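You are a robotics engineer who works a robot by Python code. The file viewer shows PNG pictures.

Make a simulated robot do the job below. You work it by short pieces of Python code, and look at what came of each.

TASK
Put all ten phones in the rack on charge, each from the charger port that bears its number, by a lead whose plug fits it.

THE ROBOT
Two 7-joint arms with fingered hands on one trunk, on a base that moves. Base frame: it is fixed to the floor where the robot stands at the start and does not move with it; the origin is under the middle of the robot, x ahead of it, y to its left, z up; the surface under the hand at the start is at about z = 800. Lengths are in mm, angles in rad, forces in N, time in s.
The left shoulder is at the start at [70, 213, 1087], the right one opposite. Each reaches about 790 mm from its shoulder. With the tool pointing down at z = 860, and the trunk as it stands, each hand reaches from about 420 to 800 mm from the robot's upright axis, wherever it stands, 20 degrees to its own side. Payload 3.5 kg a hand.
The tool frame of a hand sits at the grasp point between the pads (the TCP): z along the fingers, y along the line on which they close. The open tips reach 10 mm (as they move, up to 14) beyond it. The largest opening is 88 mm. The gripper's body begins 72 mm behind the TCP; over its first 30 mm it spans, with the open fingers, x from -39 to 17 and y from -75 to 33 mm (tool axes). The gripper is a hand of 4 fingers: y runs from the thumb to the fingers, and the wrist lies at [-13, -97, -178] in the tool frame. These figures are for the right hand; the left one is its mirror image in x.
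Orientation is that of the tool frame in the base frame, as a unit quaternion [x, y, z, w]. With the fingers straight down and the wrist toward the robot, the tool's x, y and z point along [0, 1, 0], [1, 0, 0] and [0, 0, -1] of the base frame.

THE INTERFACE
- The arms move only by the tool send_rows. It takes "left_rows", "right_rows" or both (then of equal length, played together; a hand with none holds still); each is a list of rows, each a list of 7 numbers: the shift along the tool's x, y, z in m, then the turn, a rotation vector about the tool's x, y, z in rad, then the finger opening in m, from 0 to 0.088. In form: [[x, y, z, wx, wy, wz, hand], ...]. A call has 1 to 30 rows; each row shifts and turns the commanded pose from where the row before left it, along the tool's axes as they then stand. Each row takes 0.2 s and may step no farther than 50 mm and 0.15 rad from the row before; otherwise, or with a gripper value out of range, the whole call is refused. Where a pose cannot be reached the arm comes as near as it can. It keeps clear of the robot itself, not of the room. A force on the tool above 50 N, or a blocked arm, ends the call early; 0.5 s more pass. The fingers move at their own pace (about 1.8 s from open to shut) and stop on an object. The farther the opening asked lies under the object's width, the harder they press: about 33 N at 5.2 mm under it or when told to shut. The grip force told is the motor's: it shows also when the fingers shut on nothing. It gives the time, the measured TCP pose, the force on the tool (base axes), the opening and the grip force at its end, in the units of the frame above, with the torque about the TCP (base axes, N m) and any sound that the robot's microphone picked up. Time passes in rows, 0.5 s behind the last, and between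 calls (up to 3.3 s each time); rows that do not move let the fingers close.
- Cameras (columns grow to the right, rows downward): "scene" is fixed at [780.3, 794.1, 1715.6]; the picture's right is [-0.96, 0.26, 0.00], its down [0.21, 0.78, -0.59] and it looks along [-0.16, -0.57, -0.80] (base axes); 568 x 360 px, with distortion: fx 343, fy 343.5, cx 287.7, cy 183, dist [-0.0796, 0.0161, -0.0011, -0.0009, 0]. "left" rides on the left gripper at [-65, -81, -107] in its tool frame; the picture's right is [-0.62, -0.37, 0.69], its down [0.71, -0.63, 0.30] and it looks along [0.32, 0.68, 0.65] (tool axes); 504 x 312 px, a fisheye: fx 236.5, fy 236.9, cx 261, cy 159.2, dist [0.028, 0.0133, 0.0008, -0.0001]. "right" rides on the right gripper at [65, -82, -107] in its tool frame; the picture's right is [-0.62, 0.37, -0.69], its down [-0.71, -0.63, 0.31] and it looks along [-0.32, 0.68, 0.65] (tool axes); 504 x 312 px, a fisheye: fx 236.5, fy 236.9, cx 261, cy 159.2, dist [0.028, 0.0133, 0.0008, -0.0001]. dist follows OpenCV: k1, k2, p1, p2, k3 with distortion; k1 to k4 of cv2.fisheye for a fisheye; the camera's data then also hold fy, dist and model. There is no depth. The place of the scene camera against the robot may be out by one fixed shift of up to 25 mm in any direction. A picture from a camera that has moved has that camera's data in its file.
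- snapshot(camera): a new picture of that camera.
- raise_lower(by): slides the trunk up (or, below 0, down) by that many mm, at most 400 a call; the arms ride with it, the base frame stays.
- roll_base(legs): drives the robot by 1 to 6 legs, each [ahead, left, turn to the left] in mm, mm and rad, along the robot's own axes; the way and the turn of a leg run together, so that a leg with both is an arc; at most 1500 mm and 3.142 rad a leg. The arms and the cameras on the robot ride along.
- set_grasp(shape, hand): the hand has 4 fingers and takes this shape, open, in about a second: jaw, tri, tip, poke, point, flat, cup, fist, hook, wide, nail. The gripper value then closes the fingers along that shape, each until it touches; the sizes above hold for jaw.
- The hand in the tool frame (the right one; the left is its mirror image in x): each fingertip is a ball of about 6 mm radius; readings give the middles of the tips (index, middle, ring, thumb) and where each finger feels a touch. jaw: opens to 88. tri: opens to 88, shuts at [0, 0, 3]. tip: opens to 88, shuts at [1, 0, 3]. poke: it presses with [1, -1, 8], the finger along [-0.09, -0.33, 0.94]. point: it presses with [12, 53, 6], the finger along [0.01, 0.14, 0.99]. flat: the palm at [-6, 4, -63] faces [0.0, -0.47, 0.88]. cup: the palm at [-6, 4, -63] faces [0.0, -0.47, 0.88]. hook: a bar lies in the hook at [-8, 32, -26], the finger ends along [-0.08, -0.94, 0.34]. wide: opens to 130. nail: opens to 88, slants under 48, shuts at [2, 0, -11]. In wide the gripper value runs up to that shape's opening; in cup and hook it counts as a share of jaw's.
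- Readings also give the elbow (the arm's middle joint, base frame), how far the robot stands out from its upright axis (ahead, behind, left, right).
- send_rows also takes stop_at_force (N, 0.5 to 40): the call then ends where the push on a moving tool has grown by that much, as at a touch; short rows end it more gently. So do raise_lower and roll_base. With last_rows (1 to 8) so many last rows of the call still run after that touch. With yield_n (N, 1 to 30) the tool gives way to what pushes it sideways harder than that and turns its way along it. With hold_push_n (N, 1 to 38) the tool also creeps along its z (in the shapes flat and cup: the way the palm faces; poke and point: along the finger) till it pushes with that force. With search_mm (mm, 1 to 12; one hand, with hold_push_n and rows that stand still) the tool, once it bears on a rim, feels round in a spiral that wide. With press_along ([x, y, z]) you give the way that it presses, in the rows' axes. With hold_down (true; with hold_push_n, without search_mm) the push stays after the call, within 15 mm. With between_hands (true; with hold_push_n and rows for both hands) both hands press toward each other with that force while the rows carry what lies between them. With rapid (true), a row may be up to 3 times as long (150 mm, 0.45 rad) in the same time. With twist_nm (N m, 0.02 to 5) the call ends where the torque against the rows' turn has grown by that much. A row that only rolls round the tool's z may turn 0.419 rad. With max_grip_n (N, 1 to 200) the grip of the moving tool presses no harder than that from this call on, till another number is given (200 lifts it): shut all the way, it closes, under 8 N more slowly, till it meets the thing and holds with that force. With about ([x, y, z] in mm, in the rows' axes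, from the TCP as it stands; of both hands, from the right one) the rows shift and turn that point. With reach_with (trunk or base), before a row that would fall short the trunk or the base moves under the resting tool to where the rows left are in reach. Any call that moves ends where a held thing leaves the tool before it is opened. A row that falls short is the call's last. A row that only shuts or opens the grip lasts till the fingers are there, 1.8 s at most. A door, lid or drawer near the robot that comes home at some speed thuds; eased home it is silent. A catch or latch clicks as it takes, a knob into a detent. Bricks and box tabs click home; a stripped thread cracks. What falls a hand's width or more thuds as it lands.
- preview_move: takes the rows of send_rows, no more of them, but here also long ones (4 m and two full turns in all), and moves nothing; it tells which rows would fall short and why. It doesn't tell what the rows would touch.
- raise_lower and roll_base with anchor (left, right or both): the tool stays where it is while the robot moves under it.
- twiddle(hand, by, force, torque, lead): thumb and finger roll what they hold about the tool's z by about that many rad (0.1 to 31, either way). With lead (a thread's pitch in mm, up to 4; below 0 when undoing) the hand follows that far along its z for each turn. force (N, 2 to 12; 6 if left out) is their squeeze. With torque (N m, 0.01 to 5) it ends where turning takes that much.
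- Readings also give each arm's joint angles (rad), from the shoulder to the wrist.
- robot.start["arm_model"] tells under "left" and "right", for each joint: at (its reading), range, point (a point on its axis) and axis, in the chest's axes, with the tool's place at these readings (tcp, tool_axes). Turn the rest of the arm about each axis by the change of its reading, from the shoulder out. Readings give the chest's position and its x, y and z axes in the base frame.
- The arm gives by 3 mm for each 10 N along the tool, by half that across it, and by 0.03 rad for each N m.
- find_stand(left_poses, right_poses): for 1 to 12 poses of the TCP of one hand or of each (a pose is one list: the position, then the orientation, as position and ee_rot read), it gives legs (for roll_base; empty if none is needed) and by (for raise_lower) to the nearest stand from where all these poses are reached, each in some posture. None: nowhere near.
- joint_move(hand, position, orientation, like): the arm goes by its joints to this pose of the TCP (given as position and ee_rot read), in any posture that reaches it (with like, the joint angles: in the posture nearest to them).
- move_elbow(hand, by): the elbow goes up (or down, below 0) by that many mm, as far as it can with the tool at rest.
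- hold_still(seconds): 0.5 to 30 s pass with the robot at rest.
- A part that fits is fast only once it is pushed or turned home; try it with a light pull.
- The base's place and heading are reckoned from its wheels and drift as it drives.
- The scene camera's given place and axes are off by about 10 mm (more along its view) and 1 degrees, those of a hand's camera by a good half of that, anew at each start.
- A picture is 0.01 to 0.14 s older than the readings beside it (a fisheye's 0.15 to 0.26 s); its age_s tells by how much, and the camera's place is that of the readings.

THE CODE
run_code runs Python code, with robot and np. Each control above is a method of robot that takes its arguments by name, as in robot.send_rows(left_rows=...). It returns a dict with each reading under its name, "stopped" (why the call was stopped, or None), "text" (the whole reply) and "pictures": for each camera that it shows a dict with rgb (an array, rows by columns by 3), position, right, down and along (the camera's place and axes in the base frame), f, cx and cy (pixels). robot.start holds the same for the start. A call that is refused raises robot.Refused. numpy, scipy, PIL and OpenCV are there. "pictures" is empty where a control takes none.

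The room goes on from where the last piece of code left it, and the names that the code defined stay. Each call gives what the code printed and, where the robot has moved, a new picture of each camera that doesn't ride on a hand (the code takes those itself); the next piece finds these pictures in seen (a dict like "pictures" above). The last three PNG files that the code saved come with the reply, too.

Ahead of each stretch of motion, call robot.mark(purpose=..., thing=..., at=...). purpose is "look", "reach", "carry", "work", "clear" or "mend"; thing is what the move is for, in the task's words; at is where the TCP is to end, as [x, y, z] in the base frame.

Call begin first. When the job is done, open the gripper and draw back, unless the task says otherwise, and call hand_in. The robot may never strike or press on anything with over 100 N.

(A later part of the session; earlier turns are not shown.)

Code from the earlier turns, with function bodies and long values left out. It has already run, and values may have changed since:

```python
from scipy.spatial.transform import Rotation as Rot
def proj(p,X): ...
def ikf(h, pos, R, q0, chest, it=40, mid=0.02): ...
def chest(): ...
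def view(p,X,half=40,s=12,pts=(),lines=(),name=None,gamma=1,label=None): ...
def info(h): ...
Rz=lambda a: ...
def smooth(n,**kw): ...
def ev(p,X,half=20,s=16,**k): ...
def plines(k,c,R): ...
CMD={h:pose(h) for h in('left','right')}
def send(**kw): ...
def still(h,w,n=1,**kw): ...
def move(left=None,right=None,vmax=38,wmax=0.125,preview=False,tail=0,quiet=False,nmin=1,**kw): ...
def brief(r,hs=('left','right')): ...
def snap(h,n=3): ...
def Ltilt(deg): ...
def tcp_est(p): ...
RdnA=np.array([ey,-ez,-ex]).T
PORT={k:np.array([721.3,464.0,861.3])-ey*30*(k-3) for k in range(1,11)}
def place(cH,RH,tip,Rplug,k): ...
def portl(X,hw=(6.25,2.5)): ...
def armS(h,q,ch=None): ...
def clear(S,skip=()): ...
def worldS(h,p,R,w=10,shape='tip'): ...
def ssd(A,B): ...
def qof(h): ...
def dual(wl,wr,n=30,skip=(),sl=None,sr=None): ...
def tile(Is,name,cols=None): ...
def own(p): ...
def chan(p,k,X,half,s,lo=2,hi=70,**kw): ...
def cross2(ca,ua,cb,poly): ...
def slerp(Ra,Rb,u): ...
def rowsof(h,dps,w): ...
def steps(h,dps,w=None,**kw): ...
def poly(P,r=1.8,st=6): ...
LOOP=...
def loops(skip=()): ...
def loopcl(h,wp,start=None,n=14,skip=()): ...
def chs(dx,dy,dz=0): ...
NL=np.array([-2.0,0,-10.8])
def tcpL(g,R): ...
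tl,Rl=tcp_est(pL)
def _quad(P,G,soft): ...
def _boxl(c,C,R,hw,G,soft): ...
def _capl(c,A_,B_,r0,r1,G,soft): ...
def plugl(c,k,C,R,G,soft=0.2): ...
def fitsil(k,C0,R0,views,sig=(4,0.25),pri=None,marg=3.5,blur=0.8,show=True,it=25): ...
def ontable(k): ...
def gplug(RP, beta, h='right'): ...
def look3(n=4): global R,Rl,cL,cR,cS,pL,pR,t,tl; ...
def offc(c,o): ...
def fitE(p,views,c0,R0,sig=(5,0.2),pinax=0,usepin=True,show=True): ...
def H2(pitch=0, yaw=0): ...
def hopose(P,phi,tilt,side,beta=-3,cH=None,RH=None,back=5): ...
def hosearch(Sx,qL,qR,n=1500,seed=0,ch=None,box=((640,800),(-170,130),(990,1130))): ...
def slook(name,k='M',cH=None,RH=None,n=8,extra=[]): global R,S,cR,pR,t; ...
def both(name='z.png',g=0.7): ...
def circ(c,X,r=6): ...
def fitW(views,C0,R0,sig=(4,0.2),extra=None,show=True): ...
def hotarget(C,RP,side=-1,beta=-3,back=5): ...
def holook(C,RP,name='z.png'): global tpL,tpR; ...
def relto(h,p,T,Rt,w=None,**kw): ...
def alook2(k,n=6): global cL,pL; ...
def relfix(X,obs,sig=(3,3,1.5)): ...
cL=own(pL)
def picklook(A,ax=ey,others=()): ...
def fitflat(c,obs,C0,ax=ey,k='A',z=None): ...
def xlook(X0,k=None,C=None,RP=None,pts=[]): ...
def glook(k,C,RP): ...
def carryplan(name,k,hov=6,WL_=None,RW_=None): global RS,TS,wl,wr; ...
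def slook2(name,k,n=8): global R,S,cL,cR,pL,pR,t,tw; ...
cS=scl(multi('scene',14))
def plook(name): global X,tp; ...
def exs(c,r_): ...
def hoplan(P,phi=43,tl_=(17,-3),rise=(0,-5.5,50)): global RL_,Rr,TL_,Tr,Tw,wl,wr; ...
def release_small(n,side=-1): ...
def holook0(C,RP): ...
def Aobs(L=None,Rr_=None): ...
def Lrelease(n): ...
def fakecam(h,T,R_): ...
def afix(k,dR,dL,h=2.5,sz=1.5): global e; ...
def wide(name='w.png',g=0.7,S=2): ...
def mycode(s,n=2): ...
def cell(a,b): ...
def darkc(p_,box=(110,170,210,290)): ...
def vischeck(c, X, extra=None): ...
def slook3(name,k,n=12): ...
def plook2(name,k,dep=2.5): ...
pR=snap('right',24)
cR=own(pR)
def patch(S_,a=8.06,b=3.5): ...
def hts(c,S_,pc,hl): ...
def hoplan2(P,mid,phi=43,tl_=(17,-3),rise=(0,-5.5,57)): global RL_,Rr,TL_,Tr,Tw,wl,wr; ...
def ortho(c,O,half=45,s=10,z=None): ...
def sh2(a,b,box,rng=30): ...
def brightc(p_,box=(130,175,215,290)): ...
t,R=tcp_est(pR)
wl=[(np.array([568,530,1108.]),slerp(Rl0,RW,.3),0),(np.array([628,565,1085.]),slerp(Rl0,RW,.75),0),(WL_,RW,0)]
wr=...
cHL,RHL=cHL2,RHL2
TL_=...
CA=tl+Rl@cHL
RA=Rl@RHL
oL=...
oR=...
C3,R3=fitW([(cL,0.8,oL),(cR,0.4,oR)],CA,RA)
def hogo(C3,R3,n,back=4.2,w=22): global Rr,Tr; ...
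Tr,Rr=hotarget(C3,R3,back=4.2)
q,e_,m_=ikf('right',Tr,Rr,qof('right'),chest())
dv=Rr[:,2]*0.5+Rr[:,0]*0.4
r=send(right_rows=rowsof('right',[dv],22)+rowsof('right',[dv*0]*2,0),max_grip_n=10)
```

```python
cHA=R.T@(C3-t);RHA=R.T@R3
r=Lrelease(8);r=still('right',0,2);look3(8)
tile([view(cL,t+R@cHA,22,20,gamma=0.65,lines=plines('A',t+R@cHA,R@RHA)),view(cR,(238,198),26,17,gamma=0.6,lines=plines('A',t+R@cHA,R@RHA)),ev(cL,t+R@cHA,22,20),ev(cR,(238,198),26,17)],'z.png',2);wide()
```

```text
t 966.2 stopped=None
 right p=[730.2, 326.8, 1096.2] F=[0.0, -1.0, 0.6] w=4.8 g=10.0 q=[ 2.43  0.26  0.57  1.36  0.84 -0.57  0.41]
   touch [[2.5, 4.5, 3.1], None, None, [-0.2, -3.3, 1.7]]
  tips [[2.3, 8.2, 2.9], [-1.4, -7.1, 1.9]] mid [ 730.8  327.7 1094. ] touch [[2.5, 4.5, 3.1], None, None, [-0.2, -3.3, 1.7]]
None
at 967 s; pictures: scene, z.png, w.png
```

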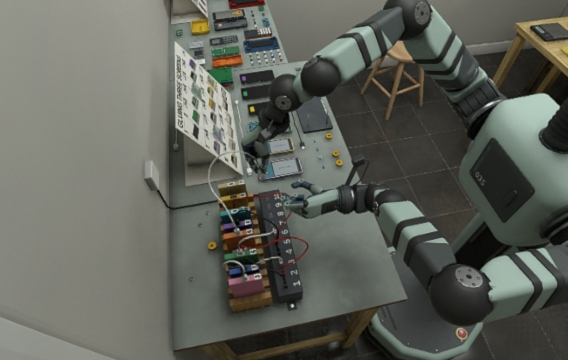

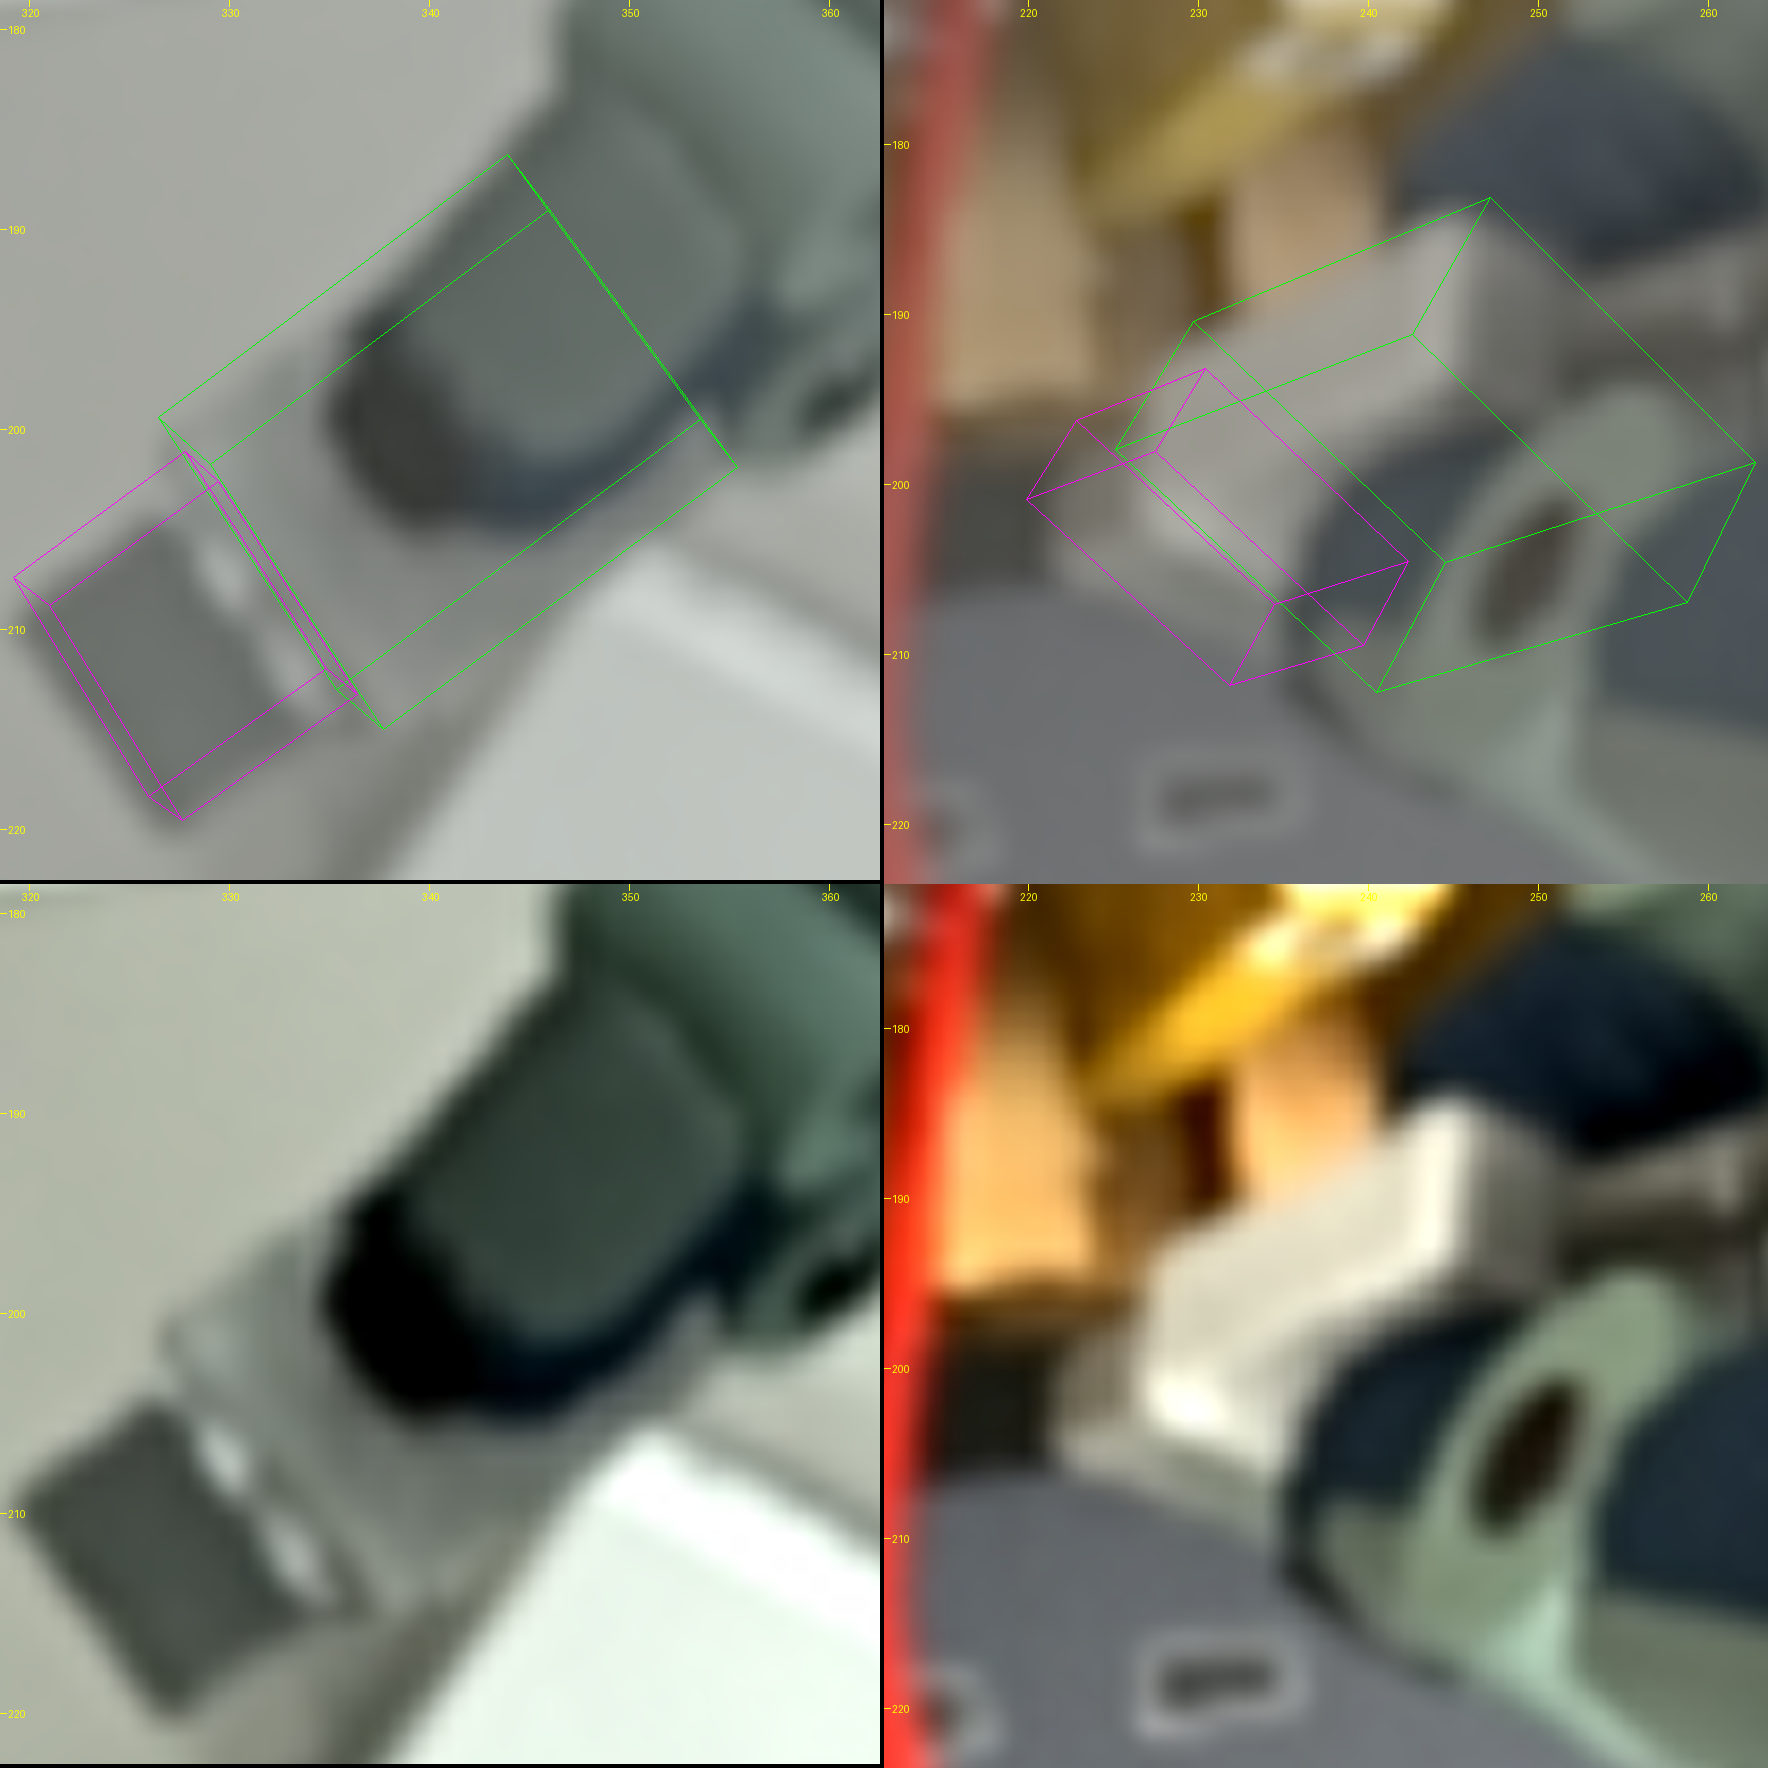

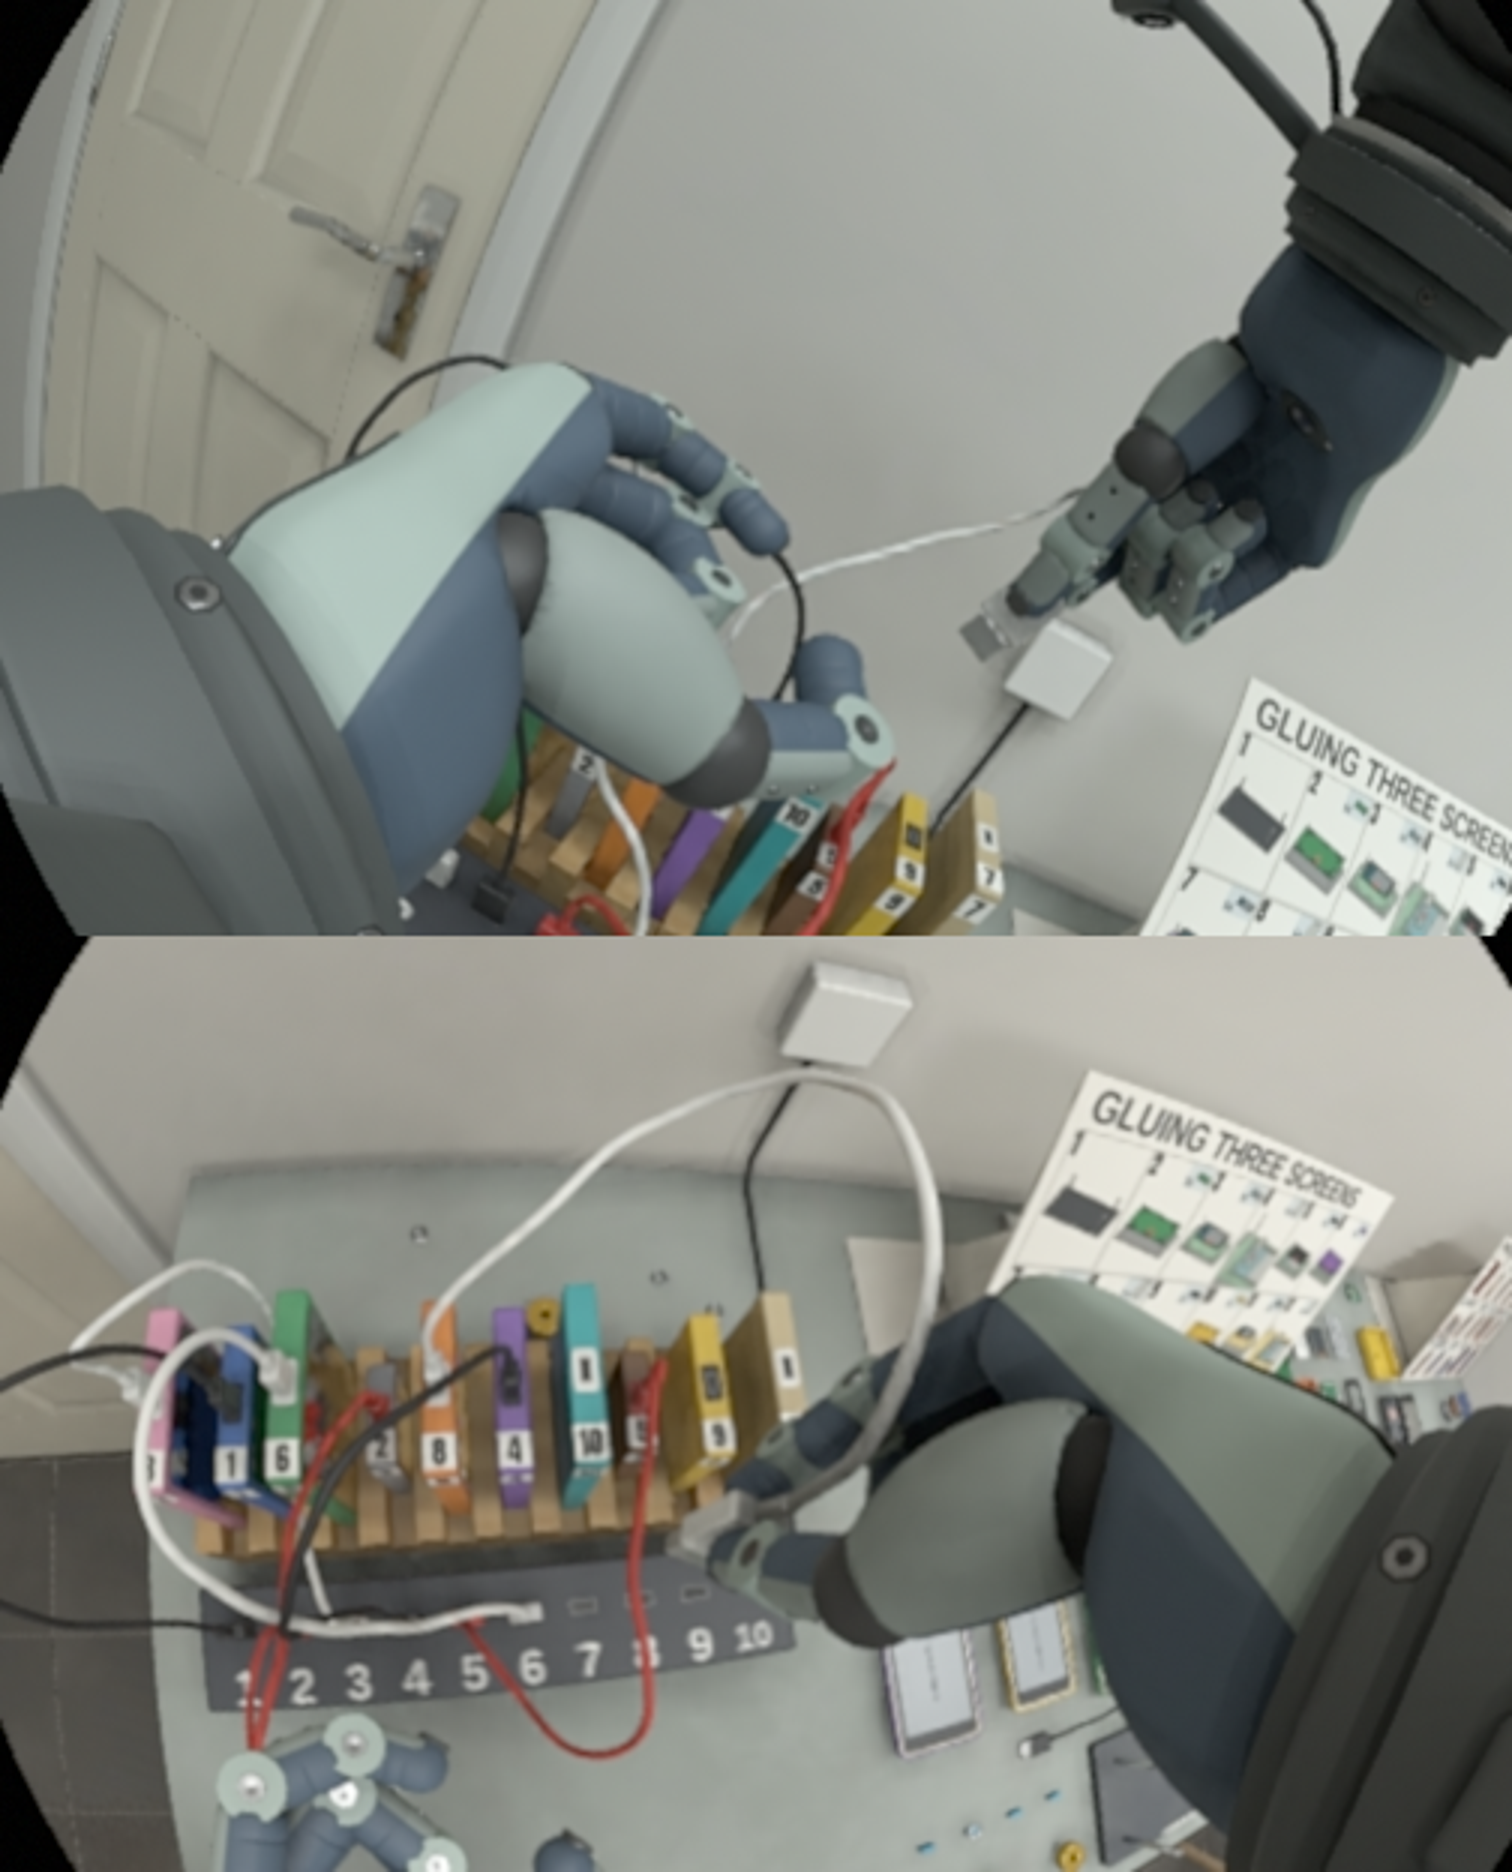

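```python
oR=Aobs({'+b-':(245.3,183.7),'+b+':(244.5,193.7),'+f-':(227.3,193),'+f+':(226.7,202.3),'+t+':(221.3,205.3),'+t-':(221.5,199)})+[((7.3,9.1,3.3),(-7.3,9.1,3.3),(232,205.3)),((6,18.5,2.25),(-6,18.5,2.25),(232,209.5))]
oL=Aobs({'+f+':(326.3,201),'-f-':(337.7,215.5),'+t+':(319,209),'-t-':(327.2,220.7),'-b-':(355.3,202)})
cHA,RHA=fitE(pR,[(cR,0.2,oR),(cL,1.0,oL)],cHA,RHA,pinax=2)
Th,Rh=place(cHA,RHA,PORT[8]+[0,0,7],RdnA,'A');print(Th,'\n',Rh)
s5=[(276,241),(277,232),(283,224),(290,213),(292.5,205),(290,197),(282,192.5),(270,194),(256,196),(244,197.5),(234,199)]
for u in [(163,240),(178,262),(195,273),(208,270),(216,255),(213,230),(211,205),(215,175),(220,145)]:
    d,X_=cross2(cR,u,cS,s5);print('5',u,round(d,1),X_.round())
qh=ikf('right',Th,Rh,qof('right'),chest());print(qh);SR=np.vstack([worldS('right',Th,Rh,3),armS('right',qh[0])]);print(clear(SR),{k:round(ssd(SR,poly(v))) for k,v in LOOP.items()})
print('R cam',vischeck(fakecam('right',Th,Rh),PORT[8]+[0,0,3]),fakecam('right',Th,Rh)['position'])
for g_,yw,ti in [((620,470,875),0,40),((640,480,865),0,35),((635,470,860),-10,35),((620,450,850),0,45),((600,450,860),10,50),((615,490,860),0,35),((590,440,860),15,50)]:
    R_=Rz(np.radians(yw))@Ltilt(ti);T_=tcpL(g_,R_);c=fakecam('left',T_,R_);q,e_,m_=ikf('left',T_,R_,qof('left'),chest());SL=np.vstack([worldS('left',T_,R_,25,'nail'),armS('left',q)])
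    print(g_,yw,ti,vischeck(c,PORT[8]+[0,0,4],SR),(c['position']-PORT[8]).round(),round(ssd(SL,SR)),clear(SL),round(ssd(SL,loops())),round(m_,2))
```

```text
res [-0.2  0.5 -0.5 -0.   0.7  0.3 -0.  -0.2 -0.6 -0.2  0.2  0.3  1.1 -0.6  0.7  0.1 -0.3 -0.3  0.1  0.   0.4 -0.3 -0.9  0.4] offs [-0.   0.  -0.2 -0.1] 
 c [0.3 0.3 6.2] axis [-0.08 -0.07  0.99] wide [ 0.94 -0.34  0.06] pinch in plug [-0.3 -3.8 -0.3]
[715.89 313.29 892.91] 
 [[ 0.37  0.92  0.1 ]
 [ 0.93 -0.37  0.05]
 [ 0.08  0.07 -0.99]]
5 (163, 240) 0.0 [702. 393. 928.]
5 (178, 262) 0.0 [676. 379. 958.]
5 (195, 273) 0.0 [669. 364. 997.]
5 (208, 270) 0.0 [668. 350. 989.]
5 (216, 255) 0.0 [660. 318. 853.]
5 (213, 230) 0.1 [695. 292. 711.]
5 (211, 205) 0.2 [ 733.  338. 1005.]
5 (215, 175) 0.1 [765. 326. 992.]
5 (220, 145) 0.0 [803. 312. 975.]
(array([2.11, 0.21, 0.42, 1.7 , 0.59, 0.3 , 0.24]), np.float64(2.8421709430404007e-13), np.float64(0.6129895052215679))
(np.float64(22.0), 'charger') {5: 7, 2: 56, 3: 124, 1: 142, 6: 51, 4: 67}
R cam ([3.3], 173, array([225., 207.])) [649.07 397.77 998.97]
(620, 470, 875) 0 40 ([42.7, 12.5], 284, array([353.,  83.])) [-181.  177.  133.] 101 (np.float64(26.9), 'charger') 38 0.48
(640, 480, 865) 0 35 ([40.4, 12.8], 268, array([374.,  69.])) [-161.  177.  124.] 92 (np.float64(4.8), 'charger') 29 0.48
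(635, 470, 860) -10 35 ([40.0, 13.2], 270, array([337.,  61.])) [-163.  181.  119.] 98 (np.float64(8.5), 'charger') 30 0.36
(620, 450, 850) 0 45 ([43.8, 13.8], 267, array([341.,  76.])) [-180.  168.  106.] 105 (np.float64(18.7), 'charger') 56 0.35
(600, 450, 860) 10 50 ([47.0, 13.6], 284, array([353.,  94.])) [-206.  163.  113.] 113 (np.float64(42.1), 'charger') 72 0.35
(615, 490, 860) 0 35 ([42.2, 13.6], 288, array([365.,  54.])) [-186.  187.  119.] 118 (np.float64(27.8), 'charger') 53 0.55
(590, 440, 860) 15 50 ([49.9, 13.4], 284, array([355.,  94.])) [-218.  145.  113.] 112 (np.float64(43.6), 'table') 82 0.35
at 967 s; pictures: none, as the robot has not moved
```

```python
LOOP[5]=[(719,404,889),(713,402,912),(702,393,928),(676,379,958),(667,366,980),(669,354,995),(690,343,1005),(733,338,1005),(765,326,992),(803,312,975),(808,310,955)]
RLw=Rz(np.radians(10))@Ltilt(50);TLw=tcpL((602,448,862),RLw)
p0,R0=CMD['right'];pl0,Rl0=CMD['left'];print(pl0)
wl=[(np.array([612,410,1065.]),slerp(Rl0,RLw,.3),24),(np.array([590,440,975.]),slerp(Rl0,RLw,.75),21),(TLw+[-3,0,30],RLw,19),(TLw,RLw,19)]
wr=[(np.array([724,303,1055.]),slerp(R0,Rh,.5),0),(np.array([716,296,990.]),slerp(R0,Rh,.95),0),(np.array([715,302,935.]),Rh,0),(Th+[0,-1.5,10],Rh,0),(Th,Rh,0)]
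dual(wl,wr);print(loopcl('right',wr),loopcl('left',wl))
tx=move(left=wl,right=wr,preview=True,nmin=18)
```

```text
[ 685.12  383.23 1084.82]
mutual 51 at 0; dist [ 71. 101. 132. 158. 170. 181. 192. 189. 186. 180. 175.]
  left clear 42.2 ('charger', 1.0) ikerr 0.1 margin 0.33 [ 1.71  0.17  0.62  1.88 -0.24  0.83  0.01]
  right clear 22.1 ('charger', 1.0) ikerr 0.0 margin 0.53 [2.11 0.21 0.42 1.7  0.59 0.3  0.24]
[80, 72, 65, 58, 52, 42, 33, 31, 30, 22, 19, 16, 11, 9] [60, 65, 72, 78, 75, 67, 57, 51, 47, 40, 41, 46, 56, 69]
18 every row is in reach
left fingertips at the last pose, as now bent (base frame): [[620.0, 452.0, 859.0], [594.0, 478.0, 872.0], [589.0, 492.0, 865.0], [582.0, 449.0, 859.0]]
right fingertips at the last pose, as now bent (base frame): [[725.0, 313.0, 891.0], [708.0, 304.0, 941.0], [700.0, 292.0, 946.0], [710.0, 314.0, 891.0]]
at 967 s; pictures: scene
```

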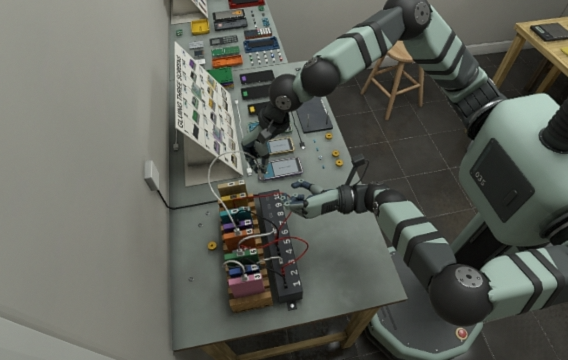

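```python
robot.mark(purpose='carry',thing='large plug of the lead for phone 8, to port 8',at=Th.round().tolist())
r=smooth(19,left=wl,right=wr,tail=3,max_grip_n=9);print(r.get('heard'));info('right')
alook2(8);look3(2);wide()
```

```text
t 971.8 stopped=None
 left p=[601.2, 442.6, 851.2] F=[0.06, -0.01, -0.33] w=19.1 g=0.1 q=[ 1.72  0.16  0.61  1.89 -0.23  0.83  0.02]
 right p=[717.3, 312.6, 892.5] F=[-0.08, -0.04, -0.18] w=4.8 g=9.2 q=[2.13 0.21 0.4  1.71 0.58 0.29 0.25]
   touch [[2.4, 5.8, 2.8], None, None, [-0.6, -2.9, 2.1]]
  err left [-1.7  1.5 -2.3] [ 0.2  0.1 -0.3]
  err right [ 1.4 -0.7 -0.4] [ 0.3  0.3 -0.3]
None
  tips [[2.3, 8.2, 2.9], [-1.4, -7.1, 1.9]] mid [718.2 312.9 890.2] touch [[2.4, 5.8, 2.8], None, None, [-0.6, -2.9, 2.1]]
tip-port [ 1.2 -0.8  7.1] rot [ 0.3  0.3 -0.4]
at 972 s; pictures: scene, z.png, w.png
```

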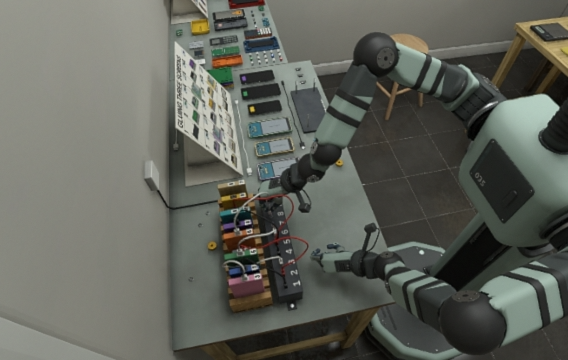

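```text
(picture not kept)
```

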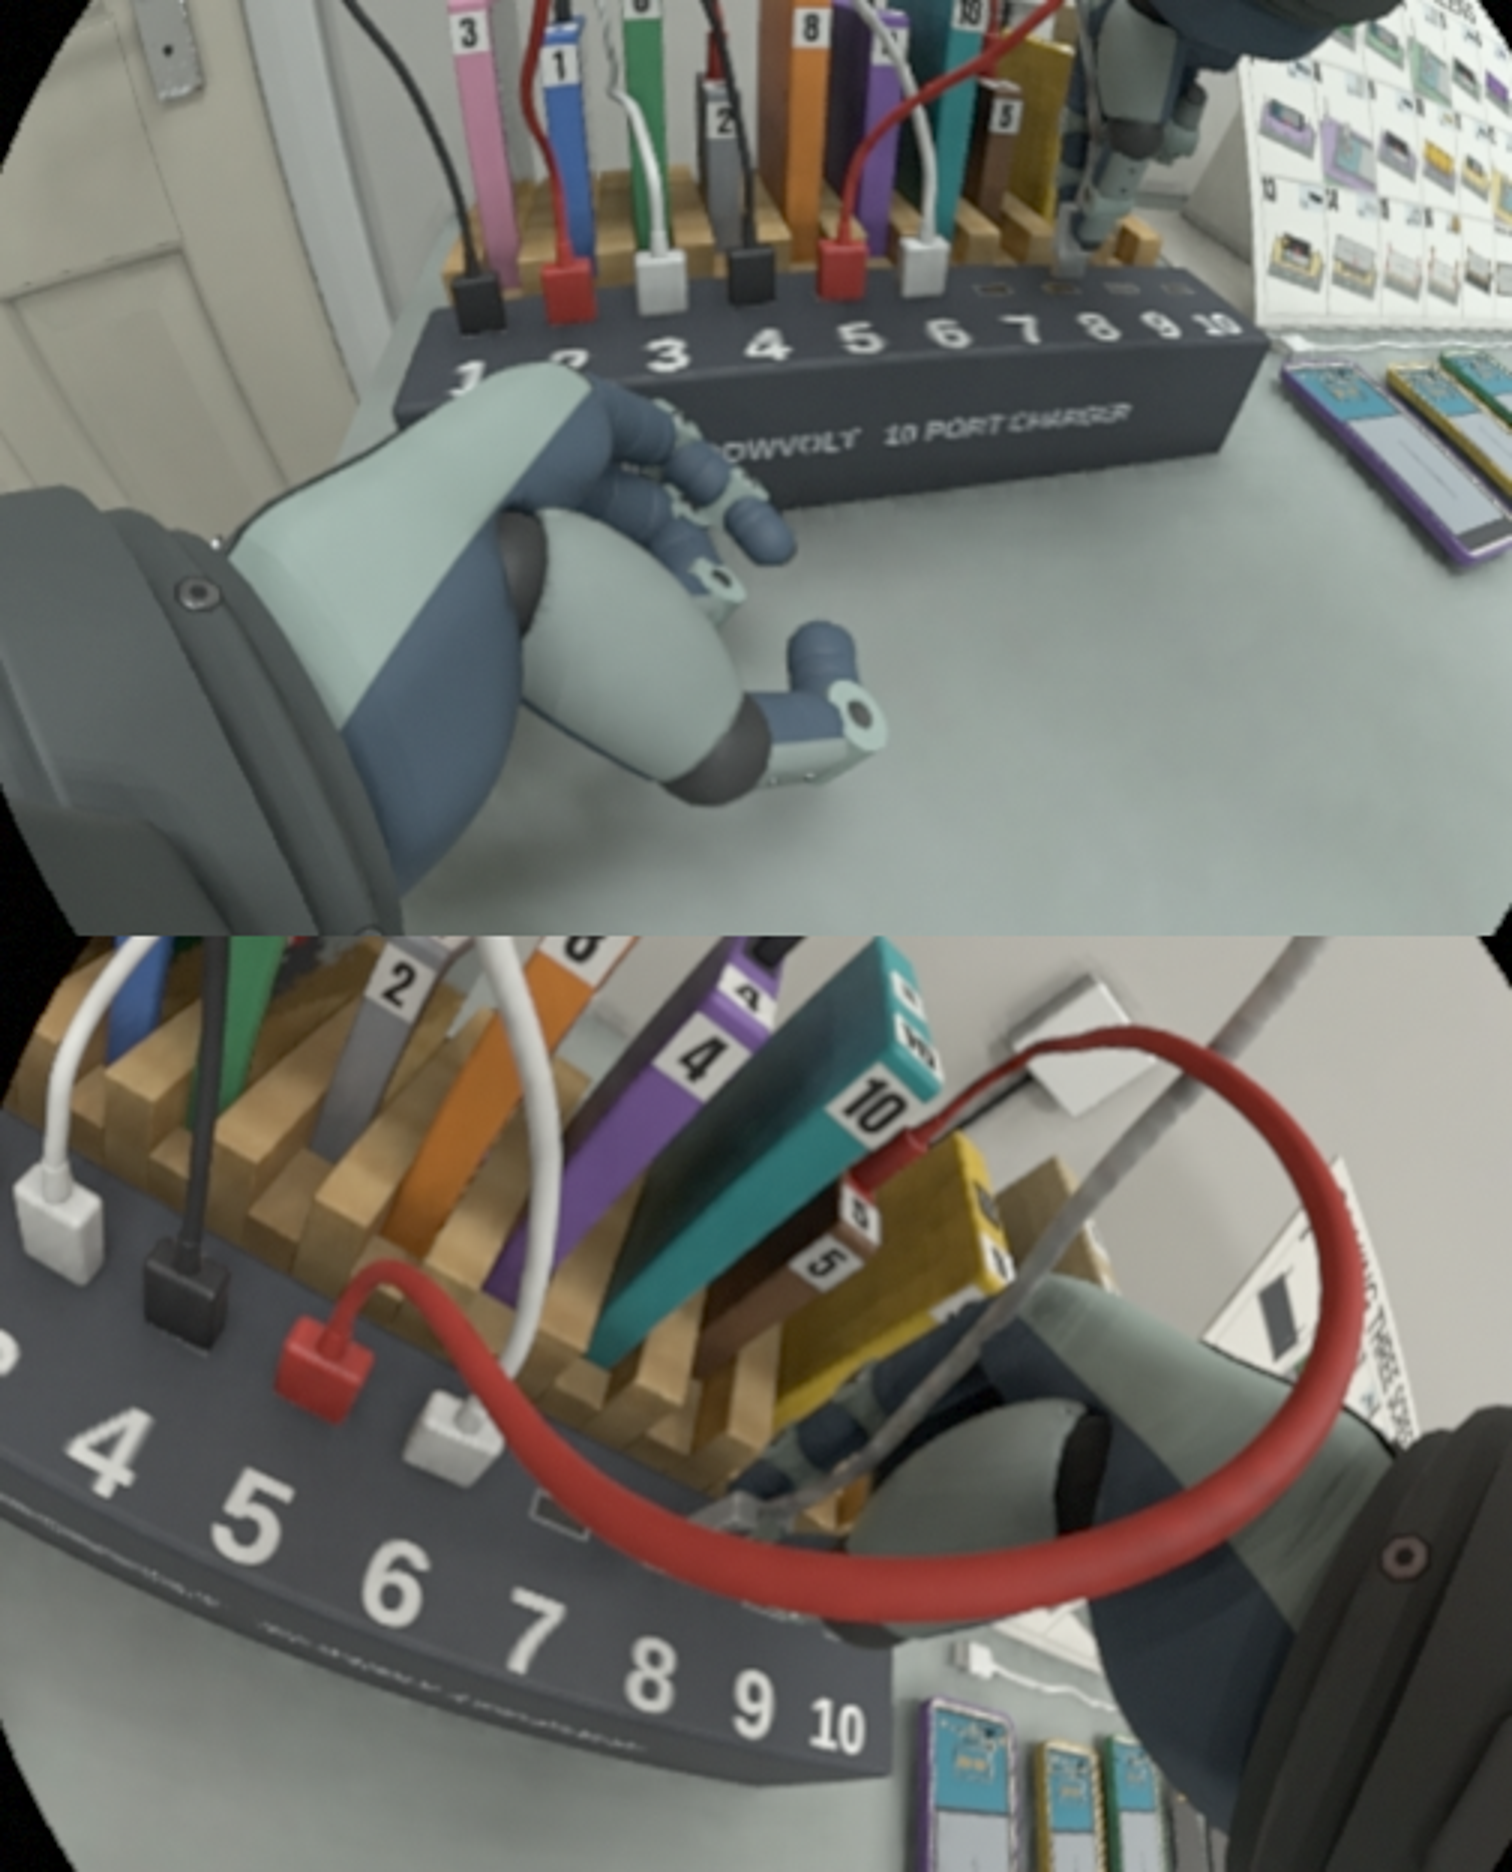

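```python
look3(8)
tile([view(cR,(200,200),28,17,gamma=0.5,lines=[portl(PORT[7]),portl(PORT[8])]),view(cL,PORT[8]+[0,10,4],28,17,gamma=0.5,lines=[portl(PORT[7]),portl(PORT[8]),portl(PORT[9])]+plines('A',t+R@cHA,R@RHA))],'z.png',2)
for c in (cR,cL): print(np.stack([proj(c,PORT[8]+e_)-proj(c,PORT[8]) for e_ in np.eye(3)],1))
```

```text
[[ 0.16 -1.14  0.76]
 [-1.26 -0.42 -0.34]]
[[-0.44 -0.7   0.2 ]
 [-0.4   0.02 -0.76]]
at 972 s; pictures: z.png
```

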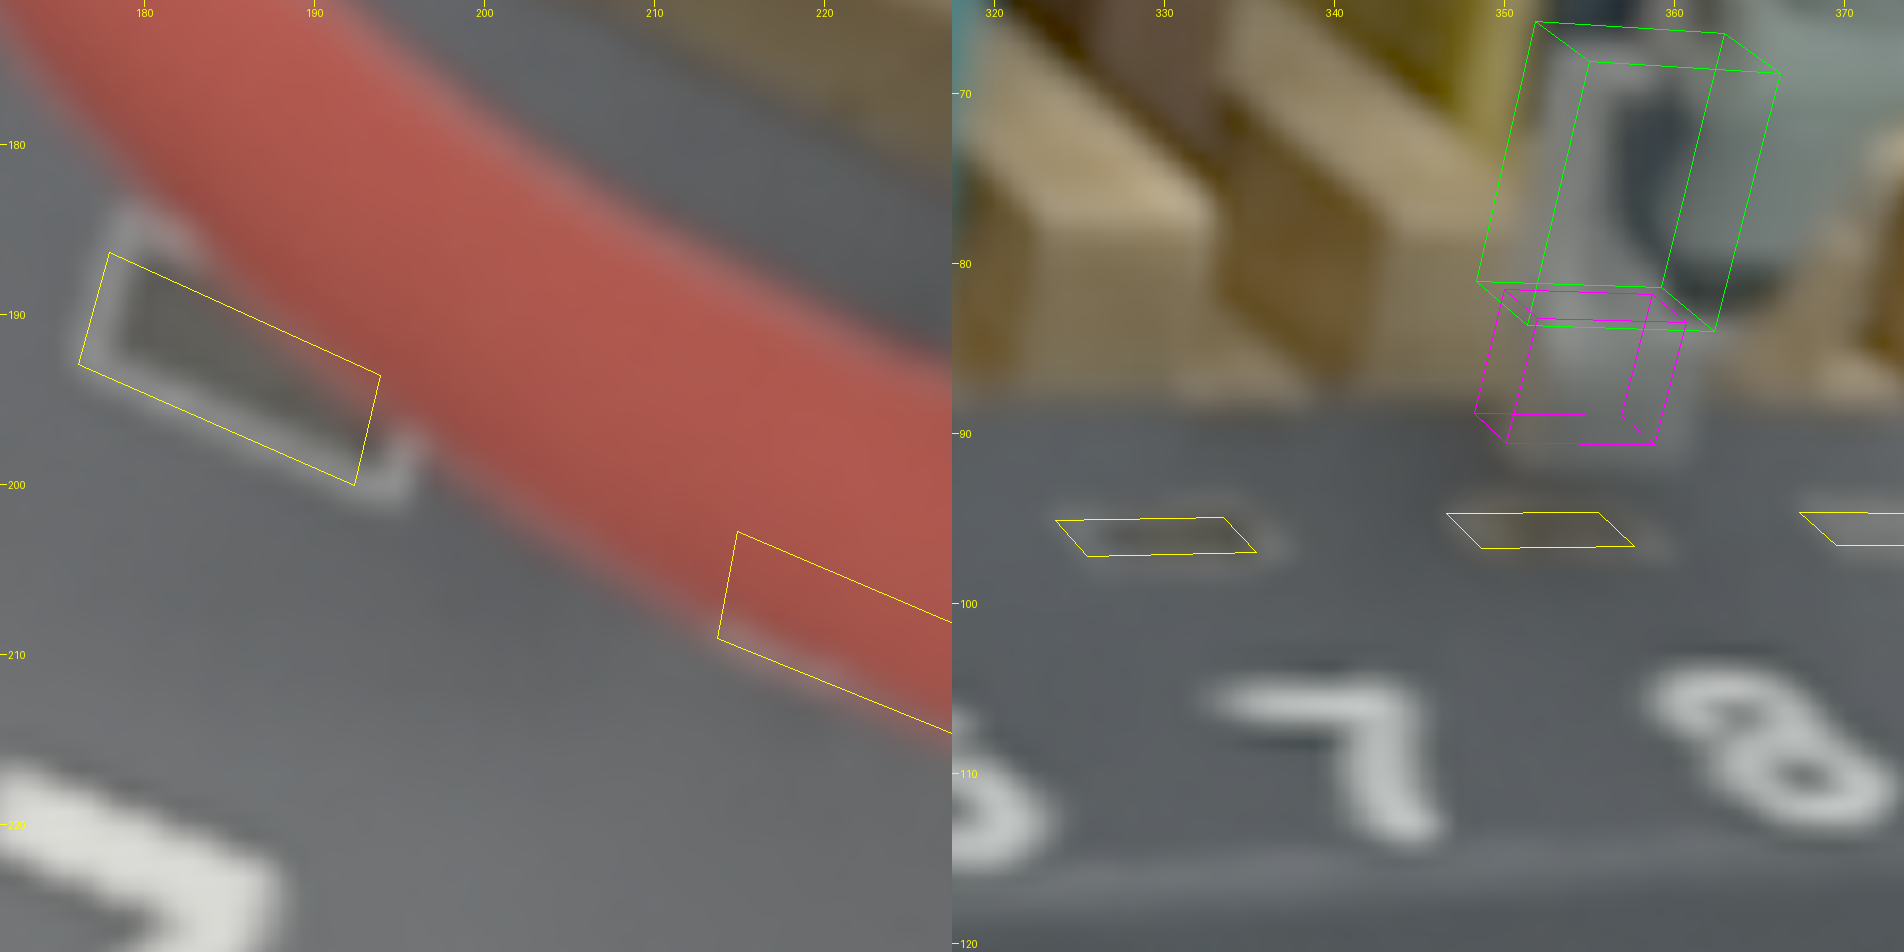

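```python
e=afix(8,(-1.4,1.2),(0.55,1.25),sz=1.2)
robot.mark(purpose='work',thing='large plug into charger port 8',at=(Th-[0,0,16]).round().tolist())
r=steps('right',[[-e[0]/2,-e[1]/2,-(e[2]-1.5)/2]]*2+[[0,0,0]]*3,0);alook2(8,8)
```

```text
fix [-1.   0.3 -0.9] sd [0.5 0.5 0.6] res [ 0.5  0.6 -1.2 -0.4]
e [ 0.2 -0.5  6.2]
t 972.9 stopped=None
 right p=[716.5, 313.2, 888.8] F=[-0.03, 0.15, -0.42] w=4.8 g=8.9 q=[2.12 0.2  0.4  1.7  0.58 0.3  0.25]
   touch [[2.7, 4.6, 3.4], None, None, [-1.0, -3.1, 1.9]]
  tips [[2.3, 8.2, 2.9], [-1.4, -7.1, 1.9]] mid [717.4 313.5 886.5] touch [[2.7, 4.6, 3.4], None, None, [-1.0, -3.1, 1.9]]
tip-port [0.6 0.5 2.1] rot [ 0.3  0.3 -0.4]
at 973 s; pictures: scene, z.png
```

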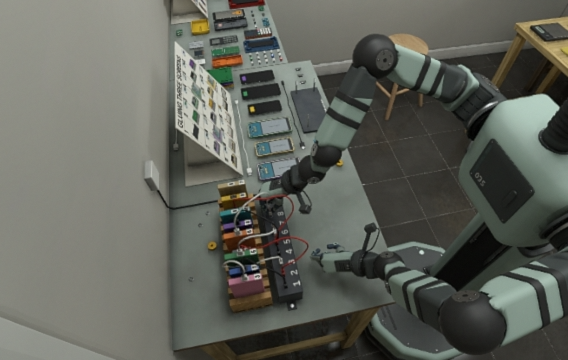

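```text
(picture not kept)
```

```python
e=afix(8,(1.1,0.7),(1.4,0.8),sz=1.0)
r=steps('right',[[-e[0]*.45,-e[1]*.45,-0.3]]*2+[[0,0,-0.5]]+[[0,0,-1.5]]*5,0,stop_at_force=3,max_grip_n=9);print(r.get('heard'));r=still('right',0,1);alook2(8,8)
```

```text
fix [ 0.1 -1.6 -0.8] sd [0.5 0.5 0.6] res [ 0.4  0.6 -1.1 -0.6]
e [ 0.6 -1.2  1.3]
t 974.6 stopped=stopped in row 6 (right hand): the force on the tool changed by as much as was asked; the commanded pose now lies on the row's line, as far along as the tool got
 right p=[716.9, 314.3, 887.3] F=[0.3, 0.1, 1.4] w=4.9 g=9.2 q=[2.11 0.2  0.4  1.7  0.58 0.3  0.25]
   touch [[2.0, 5.7, 2.4], None, None, [-0.3, -2.6, 2.2]]
  tips [[2.3, 8.2, 2.9], [-2.5, -6.0, 1.7]] mid [718.1 313.9 885.1] touch [[2.0, 5.7, 2.4], None, None, [-0.3, -2.6, 2.2]]
None
tip-port [1.2 1.5 1.6] rot [ 0.3  0.3 -0.4]
at 975 s; pictures: scene, z.png
```

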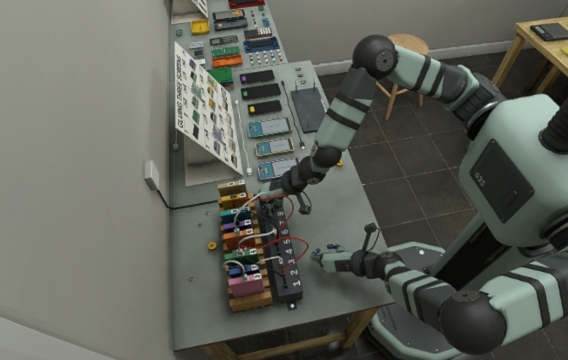

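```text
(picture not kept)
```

```python
pR=snap('right',20);cR=own(pR);pL=snap('left',20);cL=own(pL);t,R=tcp_est(pR)
tile([chan(cR,(0,.5,.5),(229,206),13,36,lo=1,hi=70),chan(cL,(.3,.4,.3),(353,91),13,36,lo=1,hi=55),view(cR,(229,206),13,36,gamma=0.4),view(cL,(354,81),13,36,gamma=0.6)],'z.png',2)
```

```text
at 975 s; pictures: z.png
```

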